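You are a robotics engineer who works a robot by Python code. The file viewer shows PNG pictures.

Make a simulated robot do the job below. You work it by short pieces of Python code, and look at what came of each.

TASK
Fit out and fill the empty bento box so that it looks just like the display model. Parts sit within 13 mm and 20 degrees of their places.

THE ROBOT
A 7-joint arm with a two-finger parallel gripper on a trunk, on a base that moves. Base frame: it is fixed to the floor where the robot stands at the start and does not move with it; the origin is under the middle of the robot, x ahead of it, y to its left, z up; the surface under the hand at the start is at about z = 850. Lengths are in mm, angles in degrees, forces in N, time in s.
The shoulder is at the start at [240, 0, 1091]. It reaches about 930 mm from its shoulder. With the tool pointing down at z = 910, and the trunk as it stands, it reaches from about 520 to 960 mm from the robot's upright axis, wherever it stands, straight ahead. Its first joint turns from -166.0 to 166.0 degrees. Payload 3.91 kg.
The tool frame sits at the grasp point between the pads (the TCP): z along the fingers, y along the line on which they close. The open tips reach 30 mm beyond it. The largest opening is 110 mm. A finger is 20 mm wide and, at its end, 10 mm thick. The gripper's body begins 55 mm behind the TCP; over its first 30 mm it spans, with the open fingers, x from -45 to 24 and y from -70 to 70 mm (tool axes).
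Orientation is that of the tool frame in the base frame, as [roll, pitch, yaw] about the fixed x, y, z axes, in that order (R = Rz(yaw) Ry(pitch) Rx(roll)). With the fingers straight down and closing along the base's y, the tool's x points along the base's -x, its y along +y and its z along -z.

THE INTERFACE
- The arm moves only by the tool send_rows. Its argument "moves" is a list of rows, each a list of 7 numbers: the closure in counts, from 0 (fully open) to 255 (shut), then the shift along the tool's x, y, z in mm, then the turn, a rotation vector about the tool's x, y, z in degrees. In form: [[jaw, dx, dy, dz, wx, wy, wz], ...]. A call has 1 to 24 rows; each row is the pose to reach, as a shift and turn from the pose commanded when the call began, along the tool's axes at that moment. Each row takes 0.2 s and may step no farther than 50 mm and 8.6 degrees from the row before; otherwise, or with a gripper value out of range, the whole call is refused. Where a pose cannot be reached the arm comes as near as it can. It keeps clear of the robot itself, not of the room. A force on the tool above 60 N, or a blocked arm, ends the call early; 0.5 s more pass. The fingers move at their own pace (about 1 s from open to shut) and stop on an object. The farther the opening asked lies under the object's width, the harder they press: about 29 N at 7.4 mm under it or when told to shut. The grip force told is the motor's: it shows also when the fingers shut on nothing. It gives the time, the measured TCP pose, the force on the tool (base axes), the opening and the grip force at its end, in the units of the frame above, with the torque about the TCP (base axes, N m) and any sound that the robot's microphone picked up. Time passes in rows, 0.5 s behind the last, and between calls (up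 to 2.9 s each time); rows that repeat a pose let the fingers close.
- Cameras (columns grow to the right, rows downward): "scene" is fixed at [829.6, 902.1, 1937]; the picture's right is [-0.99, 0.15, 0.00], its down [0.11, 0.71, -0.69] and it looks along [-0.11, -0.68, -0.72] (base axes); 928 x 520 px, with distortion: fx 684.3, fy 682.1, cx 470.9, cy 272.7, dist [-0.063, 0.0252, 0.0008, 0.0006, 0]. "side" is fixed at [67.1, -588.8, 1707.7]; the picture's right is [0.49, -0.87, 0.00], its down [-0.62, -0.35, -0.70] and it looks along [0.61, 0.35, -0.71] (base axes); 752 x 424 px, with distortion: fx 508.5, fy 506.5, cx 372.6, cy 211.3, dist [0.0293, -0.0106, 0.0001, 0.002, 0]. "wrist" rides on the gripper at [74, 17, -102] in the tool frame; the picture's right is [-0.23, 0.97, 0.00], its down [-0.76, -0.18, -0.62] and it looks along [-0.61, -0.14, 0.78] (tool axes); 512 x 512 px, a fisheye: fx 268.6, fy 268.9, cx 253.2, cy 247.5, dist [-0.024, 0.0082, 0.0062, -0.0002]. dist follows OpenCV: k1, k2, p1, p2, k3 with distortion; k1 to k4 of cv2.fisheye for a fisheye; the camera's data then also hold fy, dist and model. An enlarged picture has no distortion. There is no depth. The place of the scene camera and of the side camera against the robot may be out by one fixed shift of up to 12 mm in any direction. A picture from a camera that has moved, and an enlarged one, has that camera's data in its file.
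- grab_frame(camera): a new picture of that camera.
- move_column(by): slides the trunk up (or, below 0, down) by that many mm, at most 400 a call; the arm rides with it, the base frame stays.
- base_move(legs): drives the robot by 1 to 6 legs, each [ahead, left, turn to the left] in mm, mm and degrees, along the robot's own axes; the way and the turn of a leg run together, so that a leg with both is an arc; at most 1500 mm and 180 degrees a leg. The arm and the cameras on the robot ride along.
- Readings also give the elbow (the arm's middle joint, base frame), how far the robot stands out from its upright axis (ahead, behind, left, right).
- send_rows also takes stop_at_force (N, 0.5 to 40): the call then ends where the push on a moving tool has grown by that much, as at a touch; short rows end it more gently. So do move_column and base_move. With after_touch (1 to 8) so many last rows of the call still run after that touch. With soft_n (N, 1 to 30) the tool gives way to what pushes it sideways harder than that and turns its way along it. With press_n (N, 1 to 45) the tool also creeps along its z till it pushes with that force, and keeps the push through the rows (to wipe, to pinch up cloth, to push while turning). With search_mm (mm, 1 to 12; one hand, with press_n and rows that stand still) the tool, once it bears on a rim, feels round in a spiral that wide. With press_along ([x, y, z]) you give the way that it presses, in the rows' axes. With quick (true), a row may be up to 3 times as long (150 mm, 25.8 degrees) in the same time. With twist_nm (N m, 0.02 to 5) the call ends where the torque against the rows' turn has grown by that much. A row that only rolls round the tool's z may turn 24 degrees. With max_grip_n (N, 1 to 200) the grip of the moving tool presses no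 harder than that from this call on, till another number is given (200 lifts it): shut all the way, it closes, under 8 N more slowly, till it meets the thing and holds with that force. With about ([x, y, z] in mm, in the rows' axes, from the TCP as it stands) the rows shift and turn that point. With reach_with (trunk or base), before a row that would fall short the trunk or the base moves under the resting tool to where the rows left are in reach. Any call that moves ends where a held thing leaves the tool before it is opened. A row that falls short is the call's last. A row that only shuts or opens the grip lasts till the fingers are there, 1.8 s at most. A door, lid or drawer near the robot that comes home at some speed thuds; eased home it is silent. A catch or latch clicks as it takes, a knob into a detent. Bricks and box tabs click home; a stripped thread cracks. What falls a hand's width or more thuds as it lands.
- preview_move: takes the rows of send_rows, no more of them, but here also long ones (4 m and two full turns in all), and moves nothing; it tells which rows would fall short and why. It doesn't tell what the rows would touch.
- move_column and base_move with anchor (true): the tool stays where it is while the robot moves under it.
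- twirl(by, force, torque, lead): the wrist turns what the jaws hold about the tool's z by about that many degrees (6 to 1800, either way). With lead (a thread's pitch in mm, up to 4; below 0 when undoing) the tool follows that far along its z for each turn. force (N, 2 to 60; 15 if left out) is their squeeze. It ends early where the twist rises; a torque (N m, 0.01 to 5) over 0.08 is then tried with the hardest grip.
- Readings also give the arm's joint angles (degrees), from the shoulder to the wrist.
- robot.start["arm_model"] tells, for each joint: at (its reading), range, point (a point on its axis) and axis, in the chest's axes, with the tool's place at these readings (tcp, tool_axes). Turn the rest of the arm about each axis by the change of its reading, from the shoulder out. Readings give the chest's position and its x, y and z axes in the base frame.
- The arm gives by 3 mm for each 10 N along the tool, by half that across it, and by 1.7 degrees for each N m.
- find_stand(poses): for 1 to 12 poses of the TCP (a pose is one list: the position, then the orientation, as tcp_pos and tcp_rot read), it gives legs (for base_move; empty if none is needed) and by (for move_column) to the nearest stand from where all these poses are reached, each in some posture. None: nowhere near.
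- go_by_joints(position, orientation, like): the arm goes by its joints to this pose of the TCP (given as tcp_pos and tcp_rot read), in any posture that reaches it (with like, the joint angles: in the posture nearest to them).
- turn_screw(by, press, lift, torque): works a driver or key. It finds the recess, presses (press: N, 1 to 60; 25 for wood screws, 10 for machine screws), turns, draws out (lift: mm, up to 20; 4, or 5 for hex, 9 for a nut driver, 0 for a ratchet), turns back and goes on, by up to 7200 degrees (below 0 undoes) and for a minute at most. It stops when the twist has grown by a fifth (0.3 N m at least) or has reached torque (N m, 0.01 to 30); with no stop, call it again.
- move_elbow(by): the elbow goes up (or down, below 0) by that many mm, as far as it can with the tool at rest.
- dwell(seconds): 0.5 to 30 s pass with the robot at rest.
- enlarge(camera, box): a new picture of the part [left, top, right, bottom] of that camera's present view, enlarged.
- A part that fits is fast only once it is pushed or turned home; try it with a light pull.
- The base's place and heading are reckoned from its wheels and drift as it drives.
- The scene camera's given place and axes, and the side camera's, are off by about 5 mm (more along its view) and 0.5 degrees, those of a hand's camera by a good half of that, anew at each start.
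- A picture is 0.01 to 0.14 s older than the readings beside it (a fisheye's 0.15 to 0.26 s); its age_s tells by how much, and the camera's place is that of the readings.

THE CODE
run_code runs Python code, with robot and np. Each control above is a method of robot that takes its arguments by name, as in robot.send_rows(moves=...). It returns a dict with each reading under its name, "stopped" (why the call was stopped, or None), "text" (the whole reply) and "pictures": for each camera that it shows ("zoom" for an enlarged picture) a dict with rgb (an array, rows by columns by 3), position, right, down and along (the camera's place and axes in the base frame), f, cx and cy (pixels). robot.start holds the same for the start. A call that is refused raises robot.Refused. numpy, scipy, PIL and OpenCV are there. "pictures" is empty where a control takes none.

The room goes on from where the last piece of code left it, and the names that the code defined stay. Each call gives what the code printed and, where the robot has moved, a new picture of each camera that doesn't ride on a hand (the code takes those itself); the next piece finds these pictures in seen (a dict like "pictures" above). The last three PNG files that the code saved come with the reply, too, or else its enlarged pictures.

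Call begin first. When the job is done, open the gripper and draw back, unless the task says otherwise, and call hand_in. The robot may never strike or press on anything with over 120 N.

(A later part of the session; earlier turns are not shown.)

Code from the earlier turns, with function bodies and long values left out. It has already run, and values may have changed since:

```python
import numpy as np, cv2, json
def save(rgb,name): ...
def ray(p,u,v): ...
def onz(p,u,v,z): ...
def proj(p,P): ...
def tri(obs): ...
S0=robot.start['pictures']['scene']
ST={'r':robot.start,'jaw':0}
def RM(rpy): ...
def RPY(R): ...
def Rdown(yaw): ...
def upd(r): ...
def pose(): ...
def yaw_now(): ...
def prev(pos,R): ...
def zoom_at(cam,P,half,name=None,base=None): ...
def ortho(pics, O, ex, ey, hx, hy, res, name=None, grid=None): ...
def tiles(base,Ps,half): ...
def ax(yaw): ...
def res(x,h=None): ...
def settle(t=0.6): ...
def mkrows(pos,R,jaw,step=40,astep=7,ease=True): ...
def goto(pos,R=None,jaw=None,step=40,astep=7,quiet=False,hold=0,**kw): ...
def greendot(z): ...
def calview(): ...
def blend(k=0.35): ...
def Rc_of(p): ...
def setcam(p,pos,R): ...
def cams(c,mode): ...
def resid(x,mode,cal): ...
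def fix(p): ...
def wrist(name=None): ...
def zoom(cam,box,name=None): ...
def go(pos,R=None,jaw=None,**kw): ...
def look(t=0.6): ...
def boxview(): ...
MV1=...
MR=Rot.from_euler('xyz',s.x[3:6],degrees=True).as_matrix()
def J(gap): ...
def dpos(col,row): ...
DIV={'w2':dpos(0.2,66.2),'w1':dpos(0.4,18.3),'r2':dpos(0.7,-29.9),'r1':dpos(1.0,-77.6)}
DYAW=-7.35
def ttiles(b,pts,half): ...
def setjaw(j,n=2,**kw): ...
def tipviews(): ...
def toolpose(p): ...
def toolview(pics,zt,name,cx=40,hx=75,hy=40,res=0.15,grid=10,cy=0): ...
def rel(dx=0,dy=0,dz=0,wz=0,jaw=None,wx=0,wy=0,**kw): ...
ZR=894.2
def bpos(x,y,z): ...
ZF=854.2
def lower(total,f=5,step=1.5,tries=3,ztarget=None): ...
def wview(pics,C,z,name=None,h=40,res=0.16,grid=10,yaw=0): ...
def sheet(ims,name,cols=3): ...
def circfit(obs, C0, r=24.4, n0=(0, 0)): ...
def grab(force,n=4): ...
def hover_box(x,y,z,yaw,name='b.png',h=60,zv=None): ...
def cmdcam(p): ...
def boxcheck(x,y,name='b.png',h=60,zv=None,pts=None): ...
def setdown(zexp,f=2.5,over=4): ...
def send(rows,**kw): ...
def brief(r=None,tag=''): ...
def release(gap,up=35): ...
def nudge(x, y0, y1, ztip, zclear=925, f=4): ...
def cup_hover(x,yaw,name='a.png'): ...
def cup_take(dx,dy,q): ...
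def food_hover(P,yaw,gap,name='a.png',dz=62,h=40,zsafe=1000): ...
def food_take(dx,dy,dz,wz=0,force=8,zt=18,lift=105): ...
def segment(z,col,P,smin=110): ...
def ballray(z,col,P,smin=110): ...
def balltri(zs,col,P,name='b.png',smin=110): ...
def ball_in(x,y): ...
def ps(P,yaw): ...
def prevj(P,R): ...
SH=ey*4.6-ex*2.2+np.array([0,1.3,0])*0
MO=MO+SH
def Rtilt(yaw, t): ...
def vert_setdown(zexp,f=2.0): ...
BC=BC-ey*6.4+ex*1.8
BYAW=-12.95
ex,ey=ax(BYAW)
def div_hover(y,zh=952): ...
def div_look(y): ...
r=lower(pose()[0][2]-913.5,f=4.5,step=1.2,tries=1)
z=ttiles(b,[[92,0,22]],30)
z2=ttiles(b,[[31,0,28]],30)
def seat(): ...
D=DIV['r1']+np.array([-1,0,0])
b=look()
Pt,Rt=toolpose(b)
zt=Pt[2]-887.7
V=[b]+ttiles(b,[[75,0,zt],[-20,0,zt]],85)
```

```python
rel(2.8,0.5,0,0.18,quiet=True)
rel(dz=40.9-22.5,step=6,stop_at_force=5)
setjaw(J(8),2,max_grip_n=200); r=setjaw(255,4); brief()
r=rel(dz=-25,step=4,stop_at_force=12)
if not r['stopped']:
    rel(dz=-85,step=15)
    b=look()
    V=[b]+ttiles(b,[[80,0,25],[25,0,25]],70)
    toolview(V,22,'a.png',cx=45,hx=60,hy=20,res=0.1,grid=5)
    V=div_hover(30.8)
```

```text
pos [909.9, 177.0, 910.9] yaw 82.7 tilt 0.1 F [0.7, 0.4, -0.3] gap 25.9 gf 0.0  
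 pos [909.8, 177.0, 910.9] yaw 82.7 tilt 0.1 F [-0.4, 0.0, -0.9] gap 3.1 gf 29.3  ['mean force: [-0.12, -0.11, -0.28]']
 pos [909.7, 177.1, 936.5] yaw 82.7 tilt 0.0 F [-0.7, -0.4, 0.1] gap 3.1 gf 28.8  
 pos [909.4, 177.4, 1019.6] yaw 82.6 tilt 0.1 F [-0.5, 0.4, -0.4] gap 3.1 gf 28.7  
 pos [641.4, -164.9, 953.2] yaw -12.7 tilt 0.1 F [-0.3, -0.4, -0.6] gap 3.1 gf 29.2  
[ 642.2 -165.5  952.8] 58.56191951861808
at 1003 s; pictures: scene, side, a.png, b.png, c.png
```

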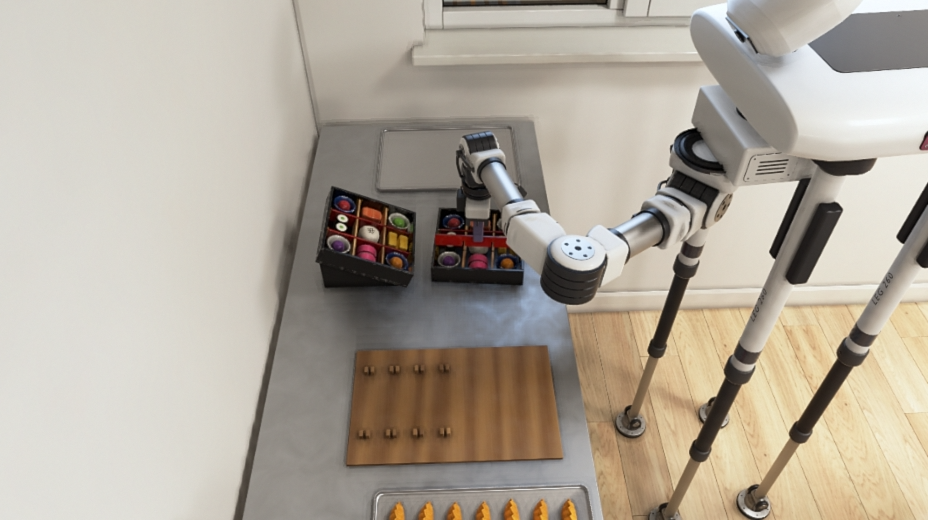

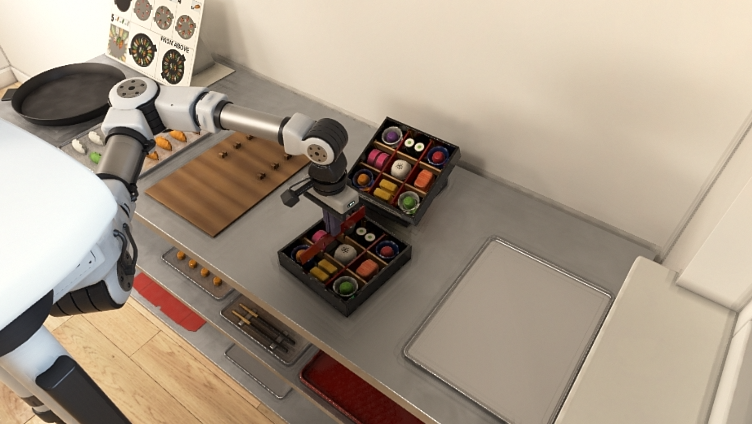

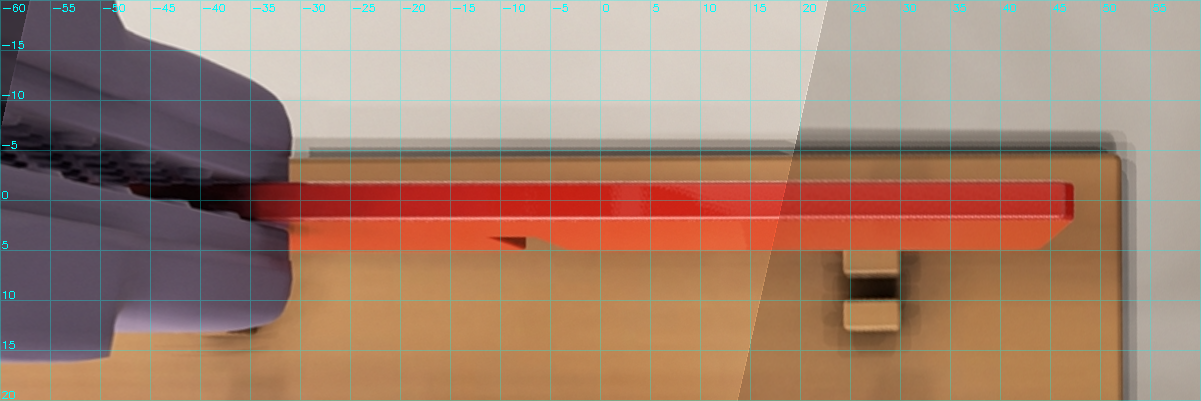

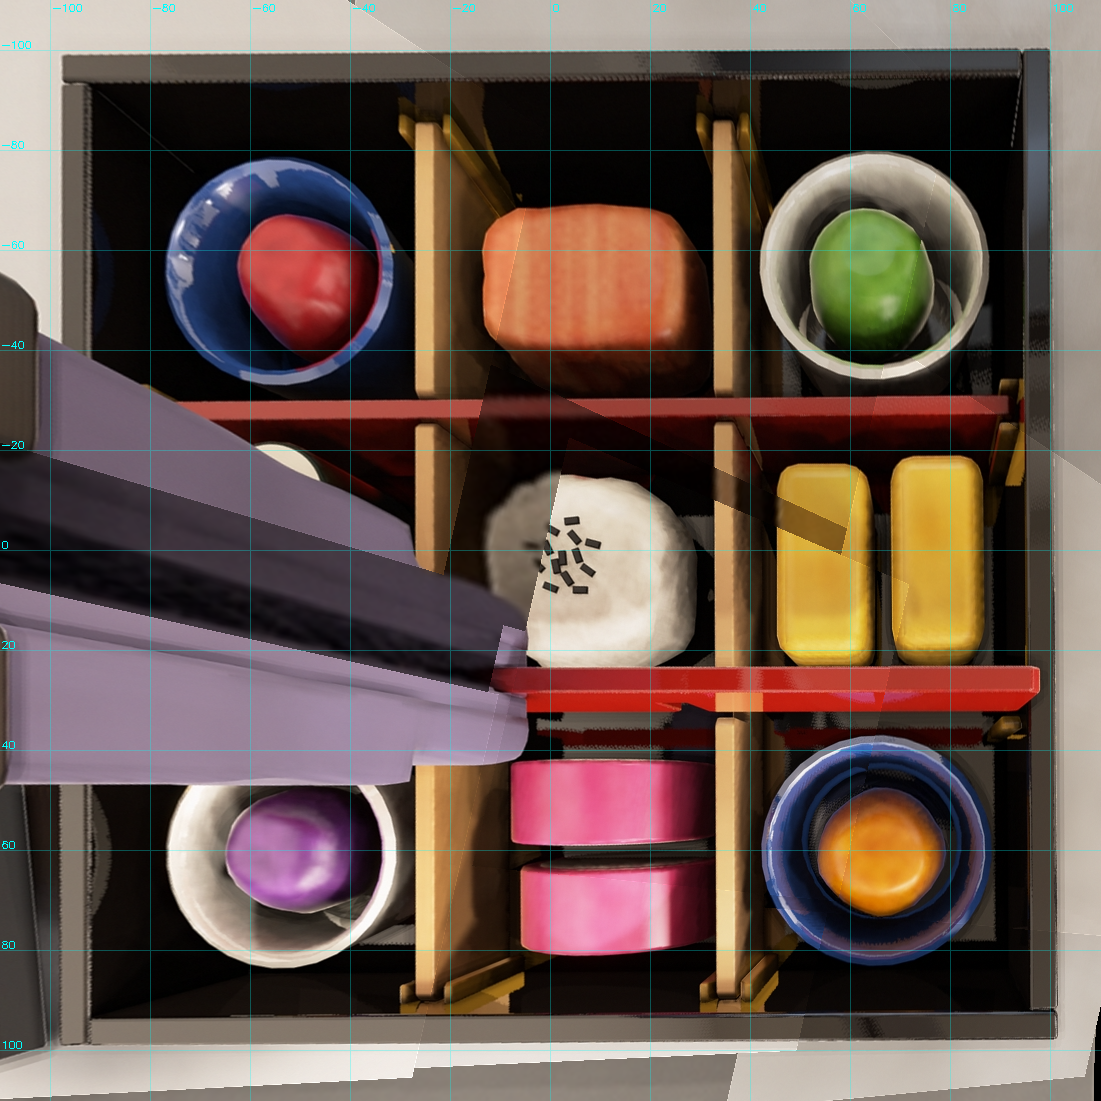

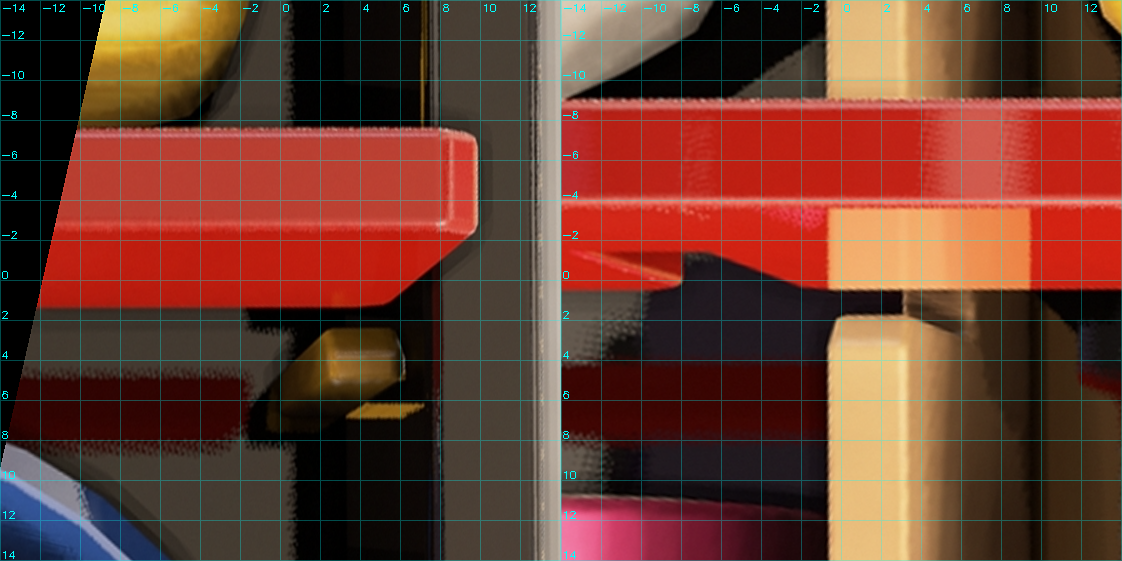

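```python
rel(1.8,-0.3,2,-0.3,quiet=True); settle(0.5)
b=wrist(); Pt,Rt=toolpose(b); zt=56.6
z=ttiles(b,[[92,0,zt]],25); z2=ttiles(b,[[31,0,zt+10]],25)
sheet([toolview(z,zt,None,cx=88,hx=14,hy=14,res=0.05,grid=2),toolview(z2,zt+10,None,cx=31,hx=14,hy=14,res=0.05,grid=2)],'a.png',cols=2)
r=lower(950.7-915.3,f=4.5,step=1.2,tries=1); brief()
b=wrist(); Pt,Rt=toolpose(b); print(Pt)
z=ttiles(b,[[92,0,22]],30); z2=ttiles(b,[[31,0,28]],30)
sheet([toolview(z,22,None,cx=88,hx=14,hy=14,res=0.05,grid=2),toolview(z2,28,None,cx=31,hx=14,hy=14,res=0.05,grid=2)],'b.png',cols=2)
zoom_at('side',bpos(0,20,ZR),45,'c.png')
```

```text
went 33.4 [0.04, -0.2, 1.27] [0.0, 0.01, -0.01]
 pos [640.9, -164.8, 915.6] yaw -12.2 tilt 0.3 F [0.2, -0.2, 0.6] gap 3.1 gf 28.7  ['mean force: [0.04, -0.2, 1.27]']
[ 641.9 -164.2  915.1]
at 1012 s; pictures: scene, side, a.png, b.png, c.png
```

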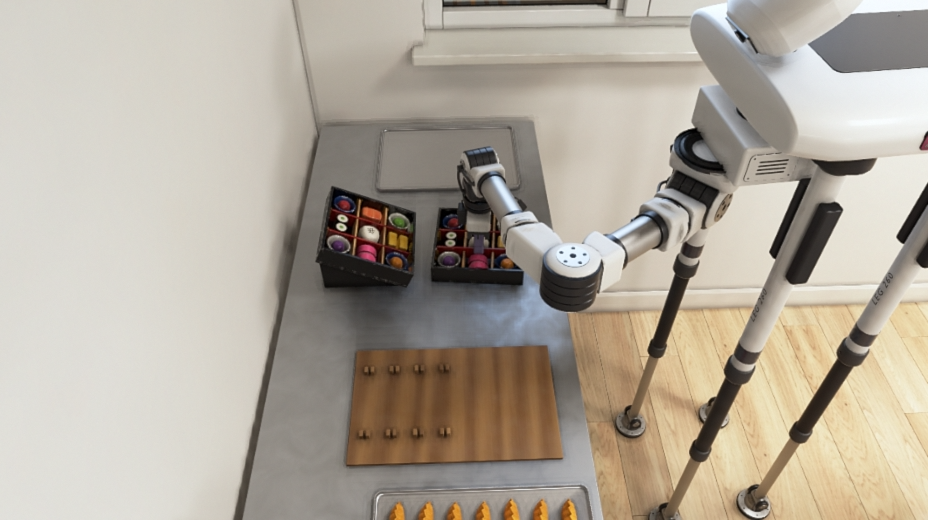

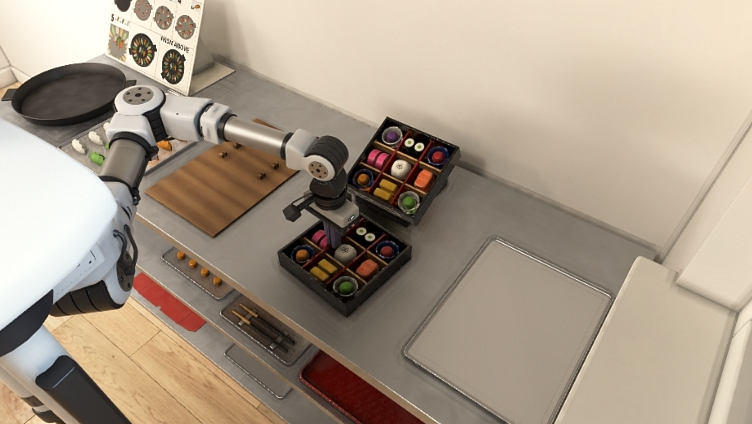

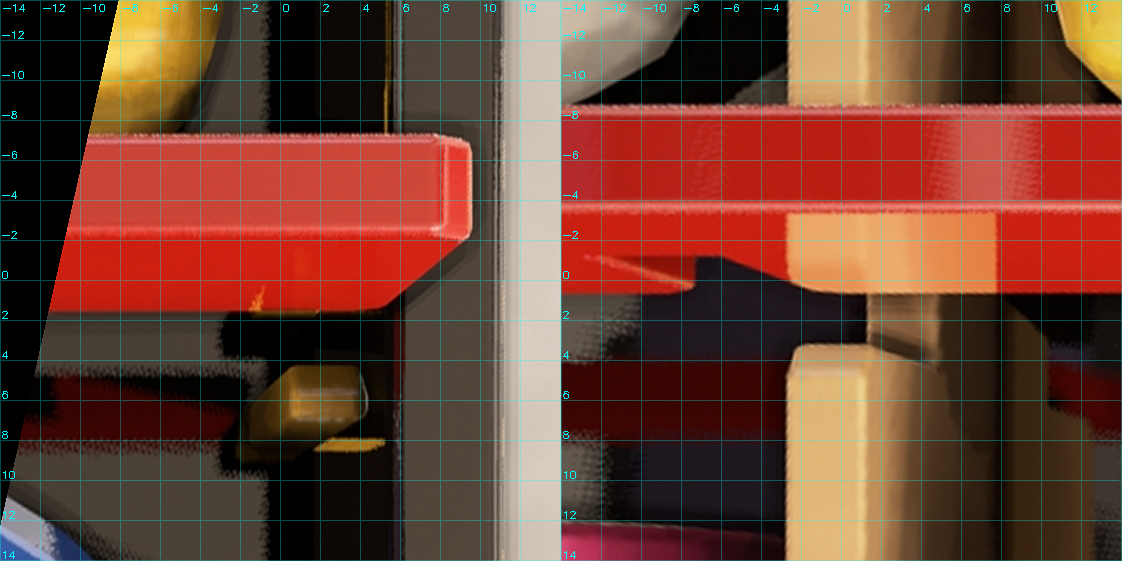

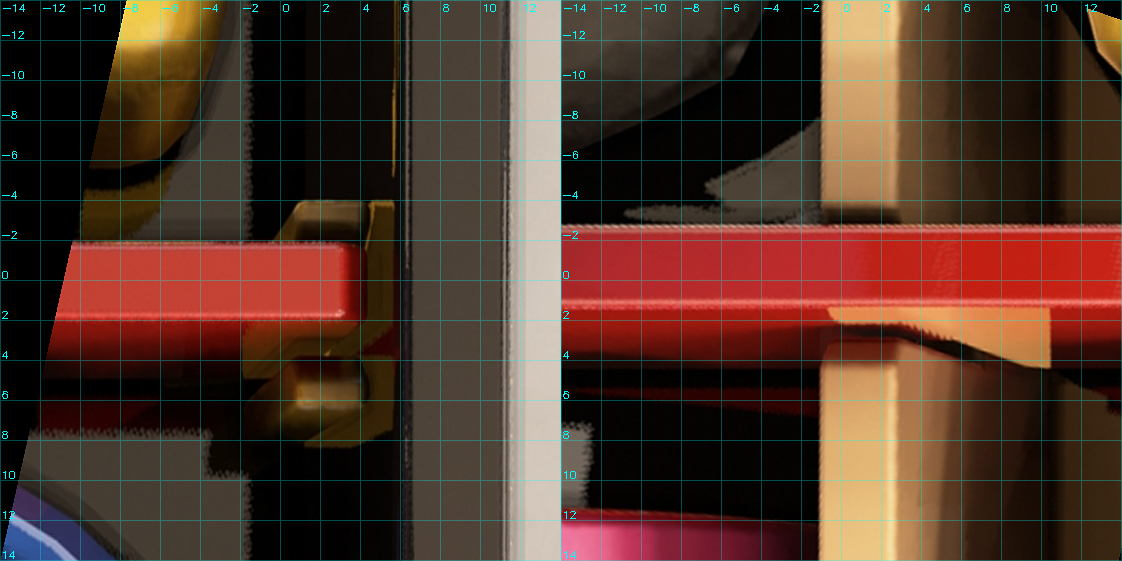

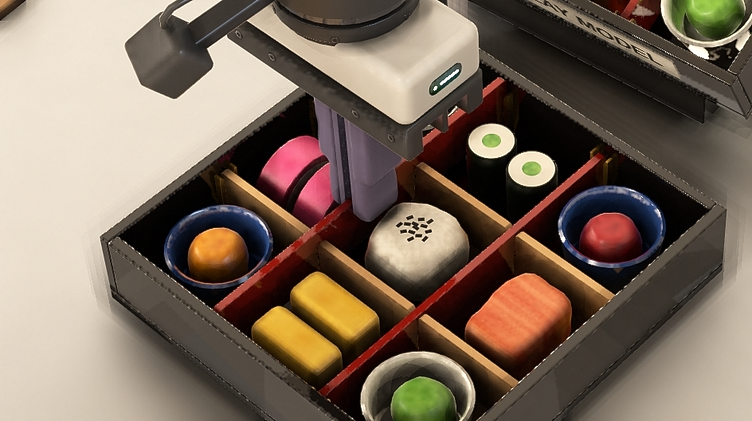

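```python
rel(dz=-1.5,quiet=True); settle(0.5); brief()
seat()
rel(dz=-50,jaw=0,quiet=True)
def finalview(P,yaw):
    go(P,yaw,quiet=True); b=look(); return [b]+tiles(b,[bpos(a*55,c*55,ZR) for a in(-1,1) for c in (-1,1)]+[bpos(0,0,ZR)],60)
FV_1=finalview(bpos(45,-10,1060),BYAW+0.5)
ortho(FV_1,bpos(0,0,ZR-8),-ey,-ex,105,105,0.22,'a.png',grid=20); print(FV_1[0]['position']-BC)
zoom_at('side',bpos(0,0,ZR),55,'b.png')
FV_2=finalview(bpos(-40,-110,1030),BYAW+90.5)
ortho(FV_2,bpos(0,0,ZF+30),-ey,-ex,105,105,0.22,'c.png',grid=20); print(FV_2[0]['position']-BC)
```

```text
pos [640.9, -164.8, 915.6] yaw -12.2 tilt 0.3 F [-0.5, -0.2, 0.5] gap 3.1 gf 28.5  ['mean force: [0.34, -0.09, 0.15]']
 pos [640.8, -164.8, 916.1] yaw -12.2 tilt 0.2 F [-0.5, 1.1, -0.4] gap 7.7 gf 0.1  ['mean force: [-0.2, 0.08, 0.14]']
REBASED pos [639.6, -164.4, 916.0] yaw -12.2 tilt 0.3 F [0.4, 0.2, 0.4] gap 0.1 gf 0.1 STOP stopped in row 19: the force on the tool changed by as much as was ask 
 pos [639.6, -164.4, 916.0] yaw -12.2 tilt 0.3 F [0.2, -0.2, -0.2] gap 0.1 gf 0.0  ['mean force: [0.19, 0.26, 0.55]']
[-25.9  10.9 262.2]
[ -96.6 -166.6  231.5]
at 1030 s; pictures: scene, side, a.png, b.png, c.png
```

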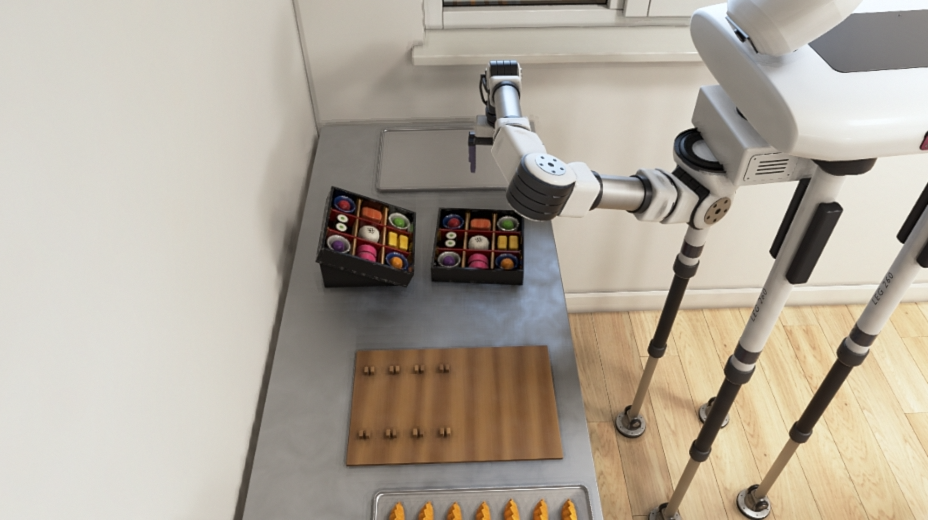

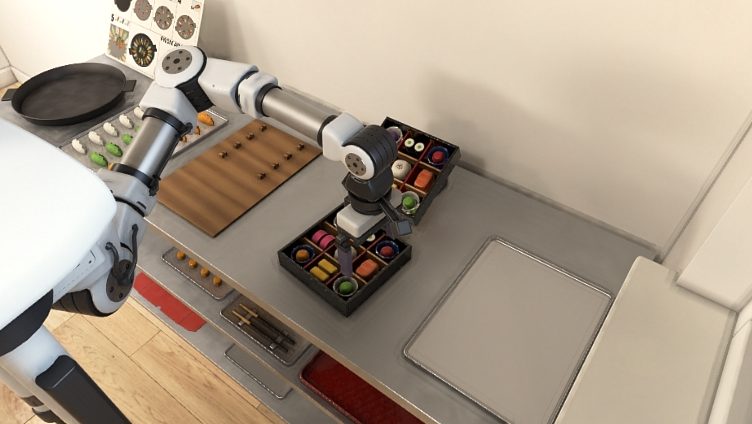

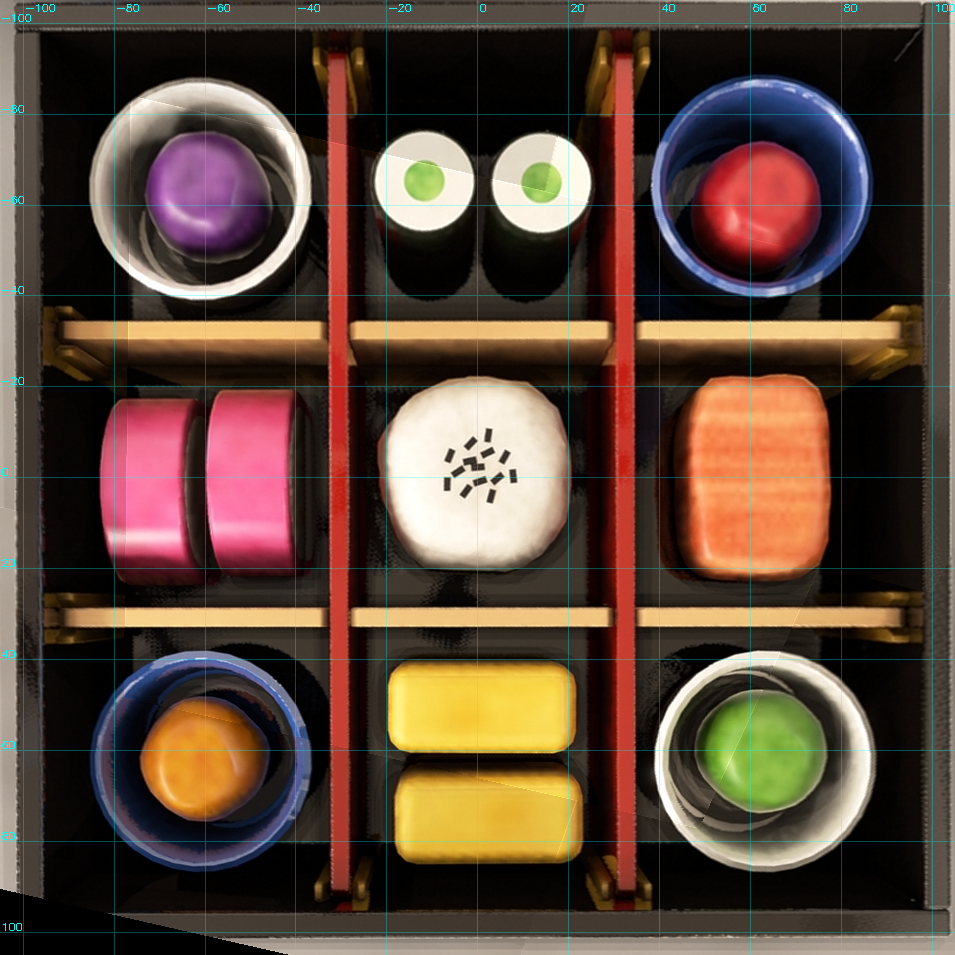

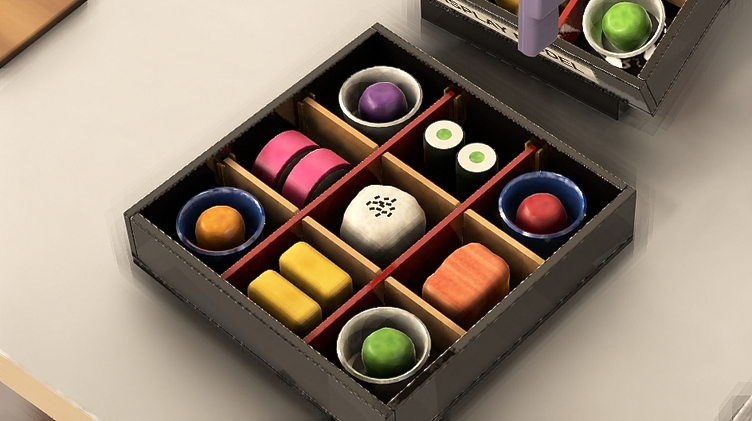

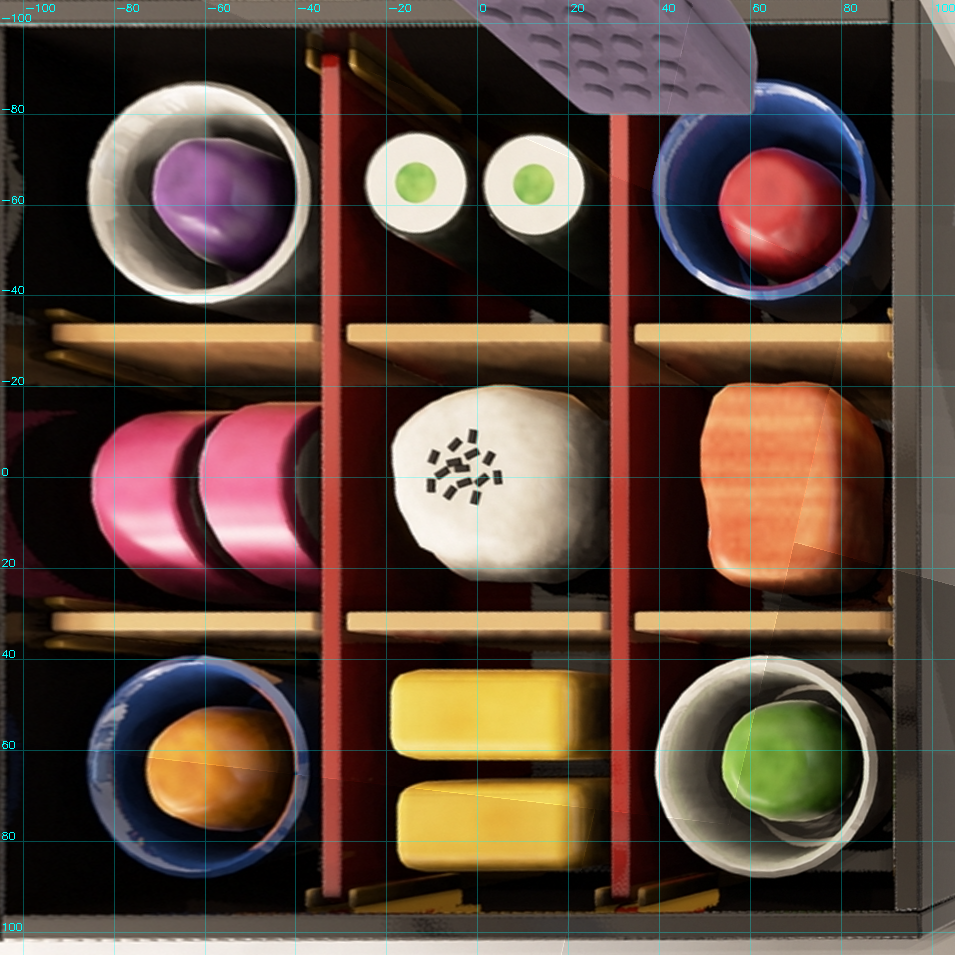

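```python
go([500,-365,1140],10,jaw=0); settle(2.0); brief()
A1=ortho(MV1[:-1],(MO-SH+[0,0,5.8])-MR[:,2]*8,-MR[:,1],-MR[:,0],105,105,0.35)
A2=ortho(FV_1,bpos(0,0,ZR-8),-ey,-ex,105,105,0.35)
sheet([A1,A2],'a.png',cols=2)
s=robot.grab_frame(camera='scene')['pictures']['scene']['rgb']
save(np.hstack([S0['rgb'][100:520,230:620],s[100:520,230:620]]),'b.png')
zoom('scene',[305,175,545,310],'c.png')
```

```text
pos [499.0, -364.5, 1140.2] yaw 10.1 tilt 0.1 F [-0.1, -0.3, -0.4] gap 109.6 gf 0.1  
 pos [499.2, -364.5, 1139.9] yaw 10.2 tilt 0.1 F [0.4, 0.1, -0.4] gap 109.6 gf 0.1  ['mean force: [0.24, 0.4, -0.02]']
at 1035 s; pictures: scene, side, a.png, b.png, c.png
```

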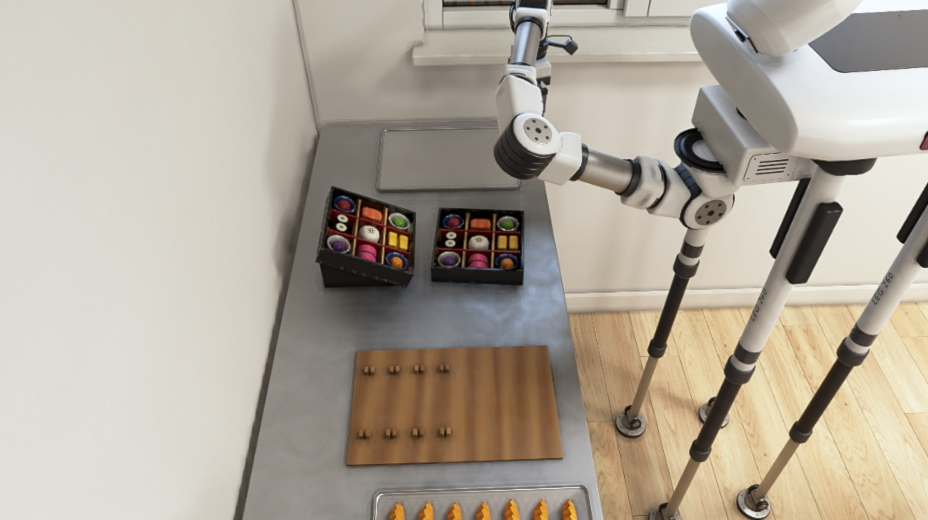

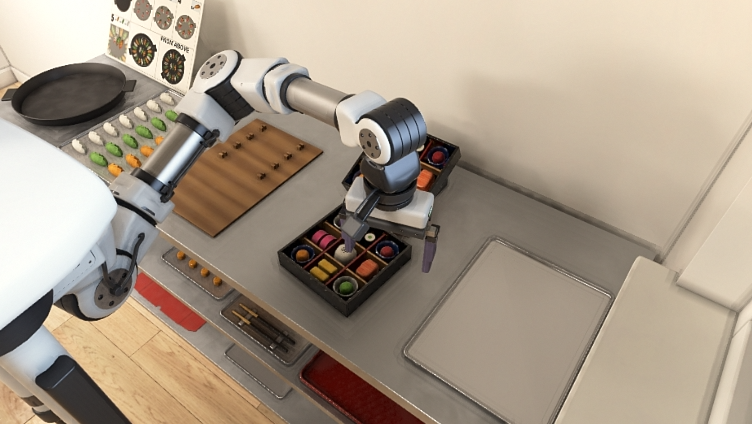

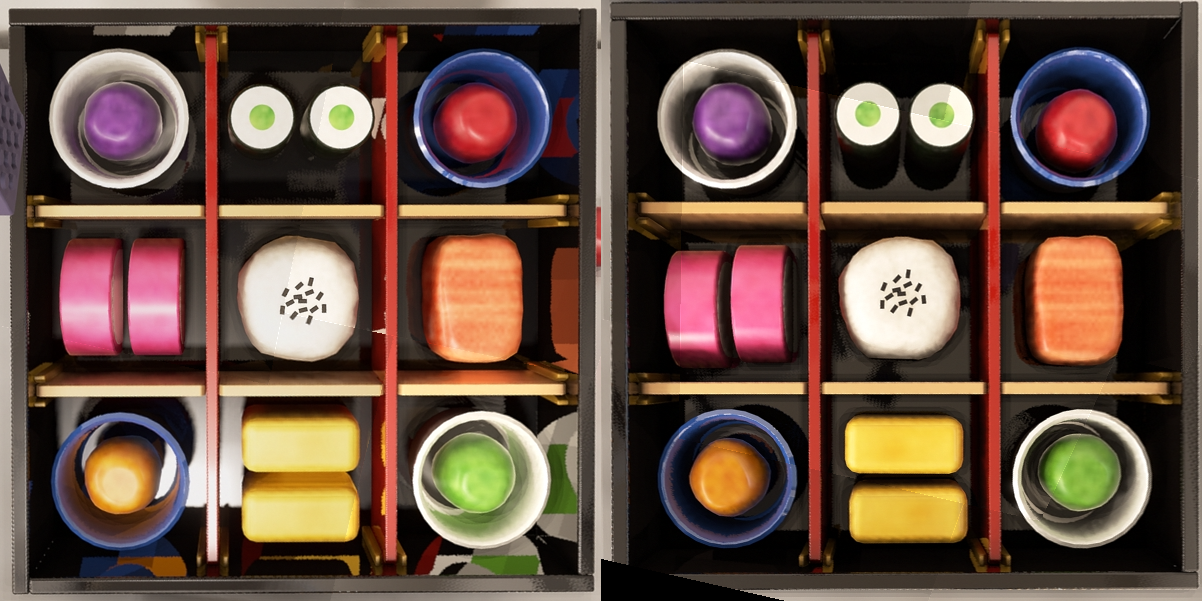

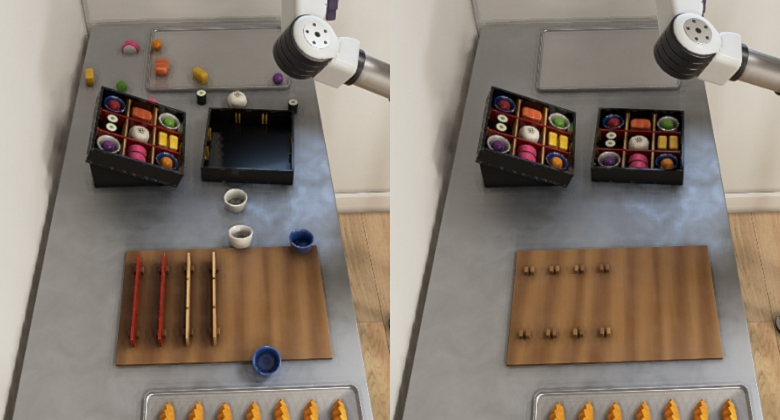

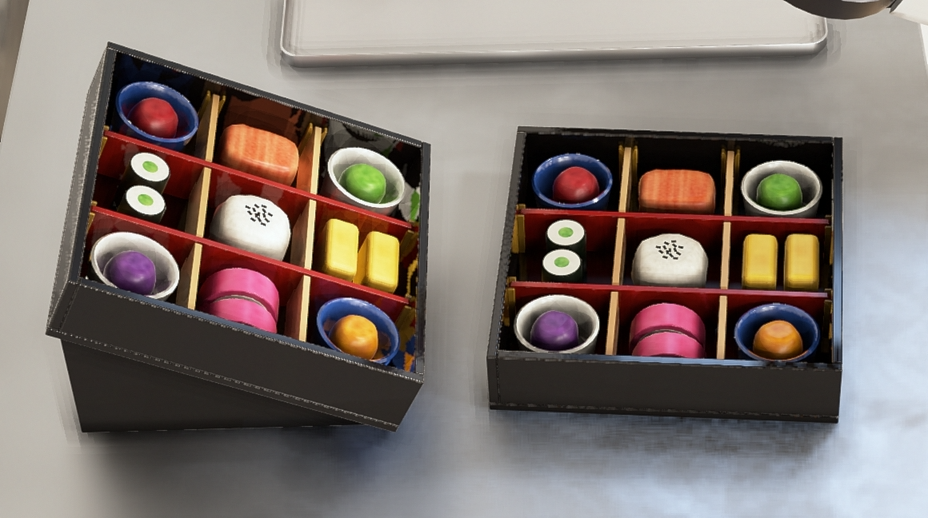

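Request:
hand_in()

```text
Handed in.
```

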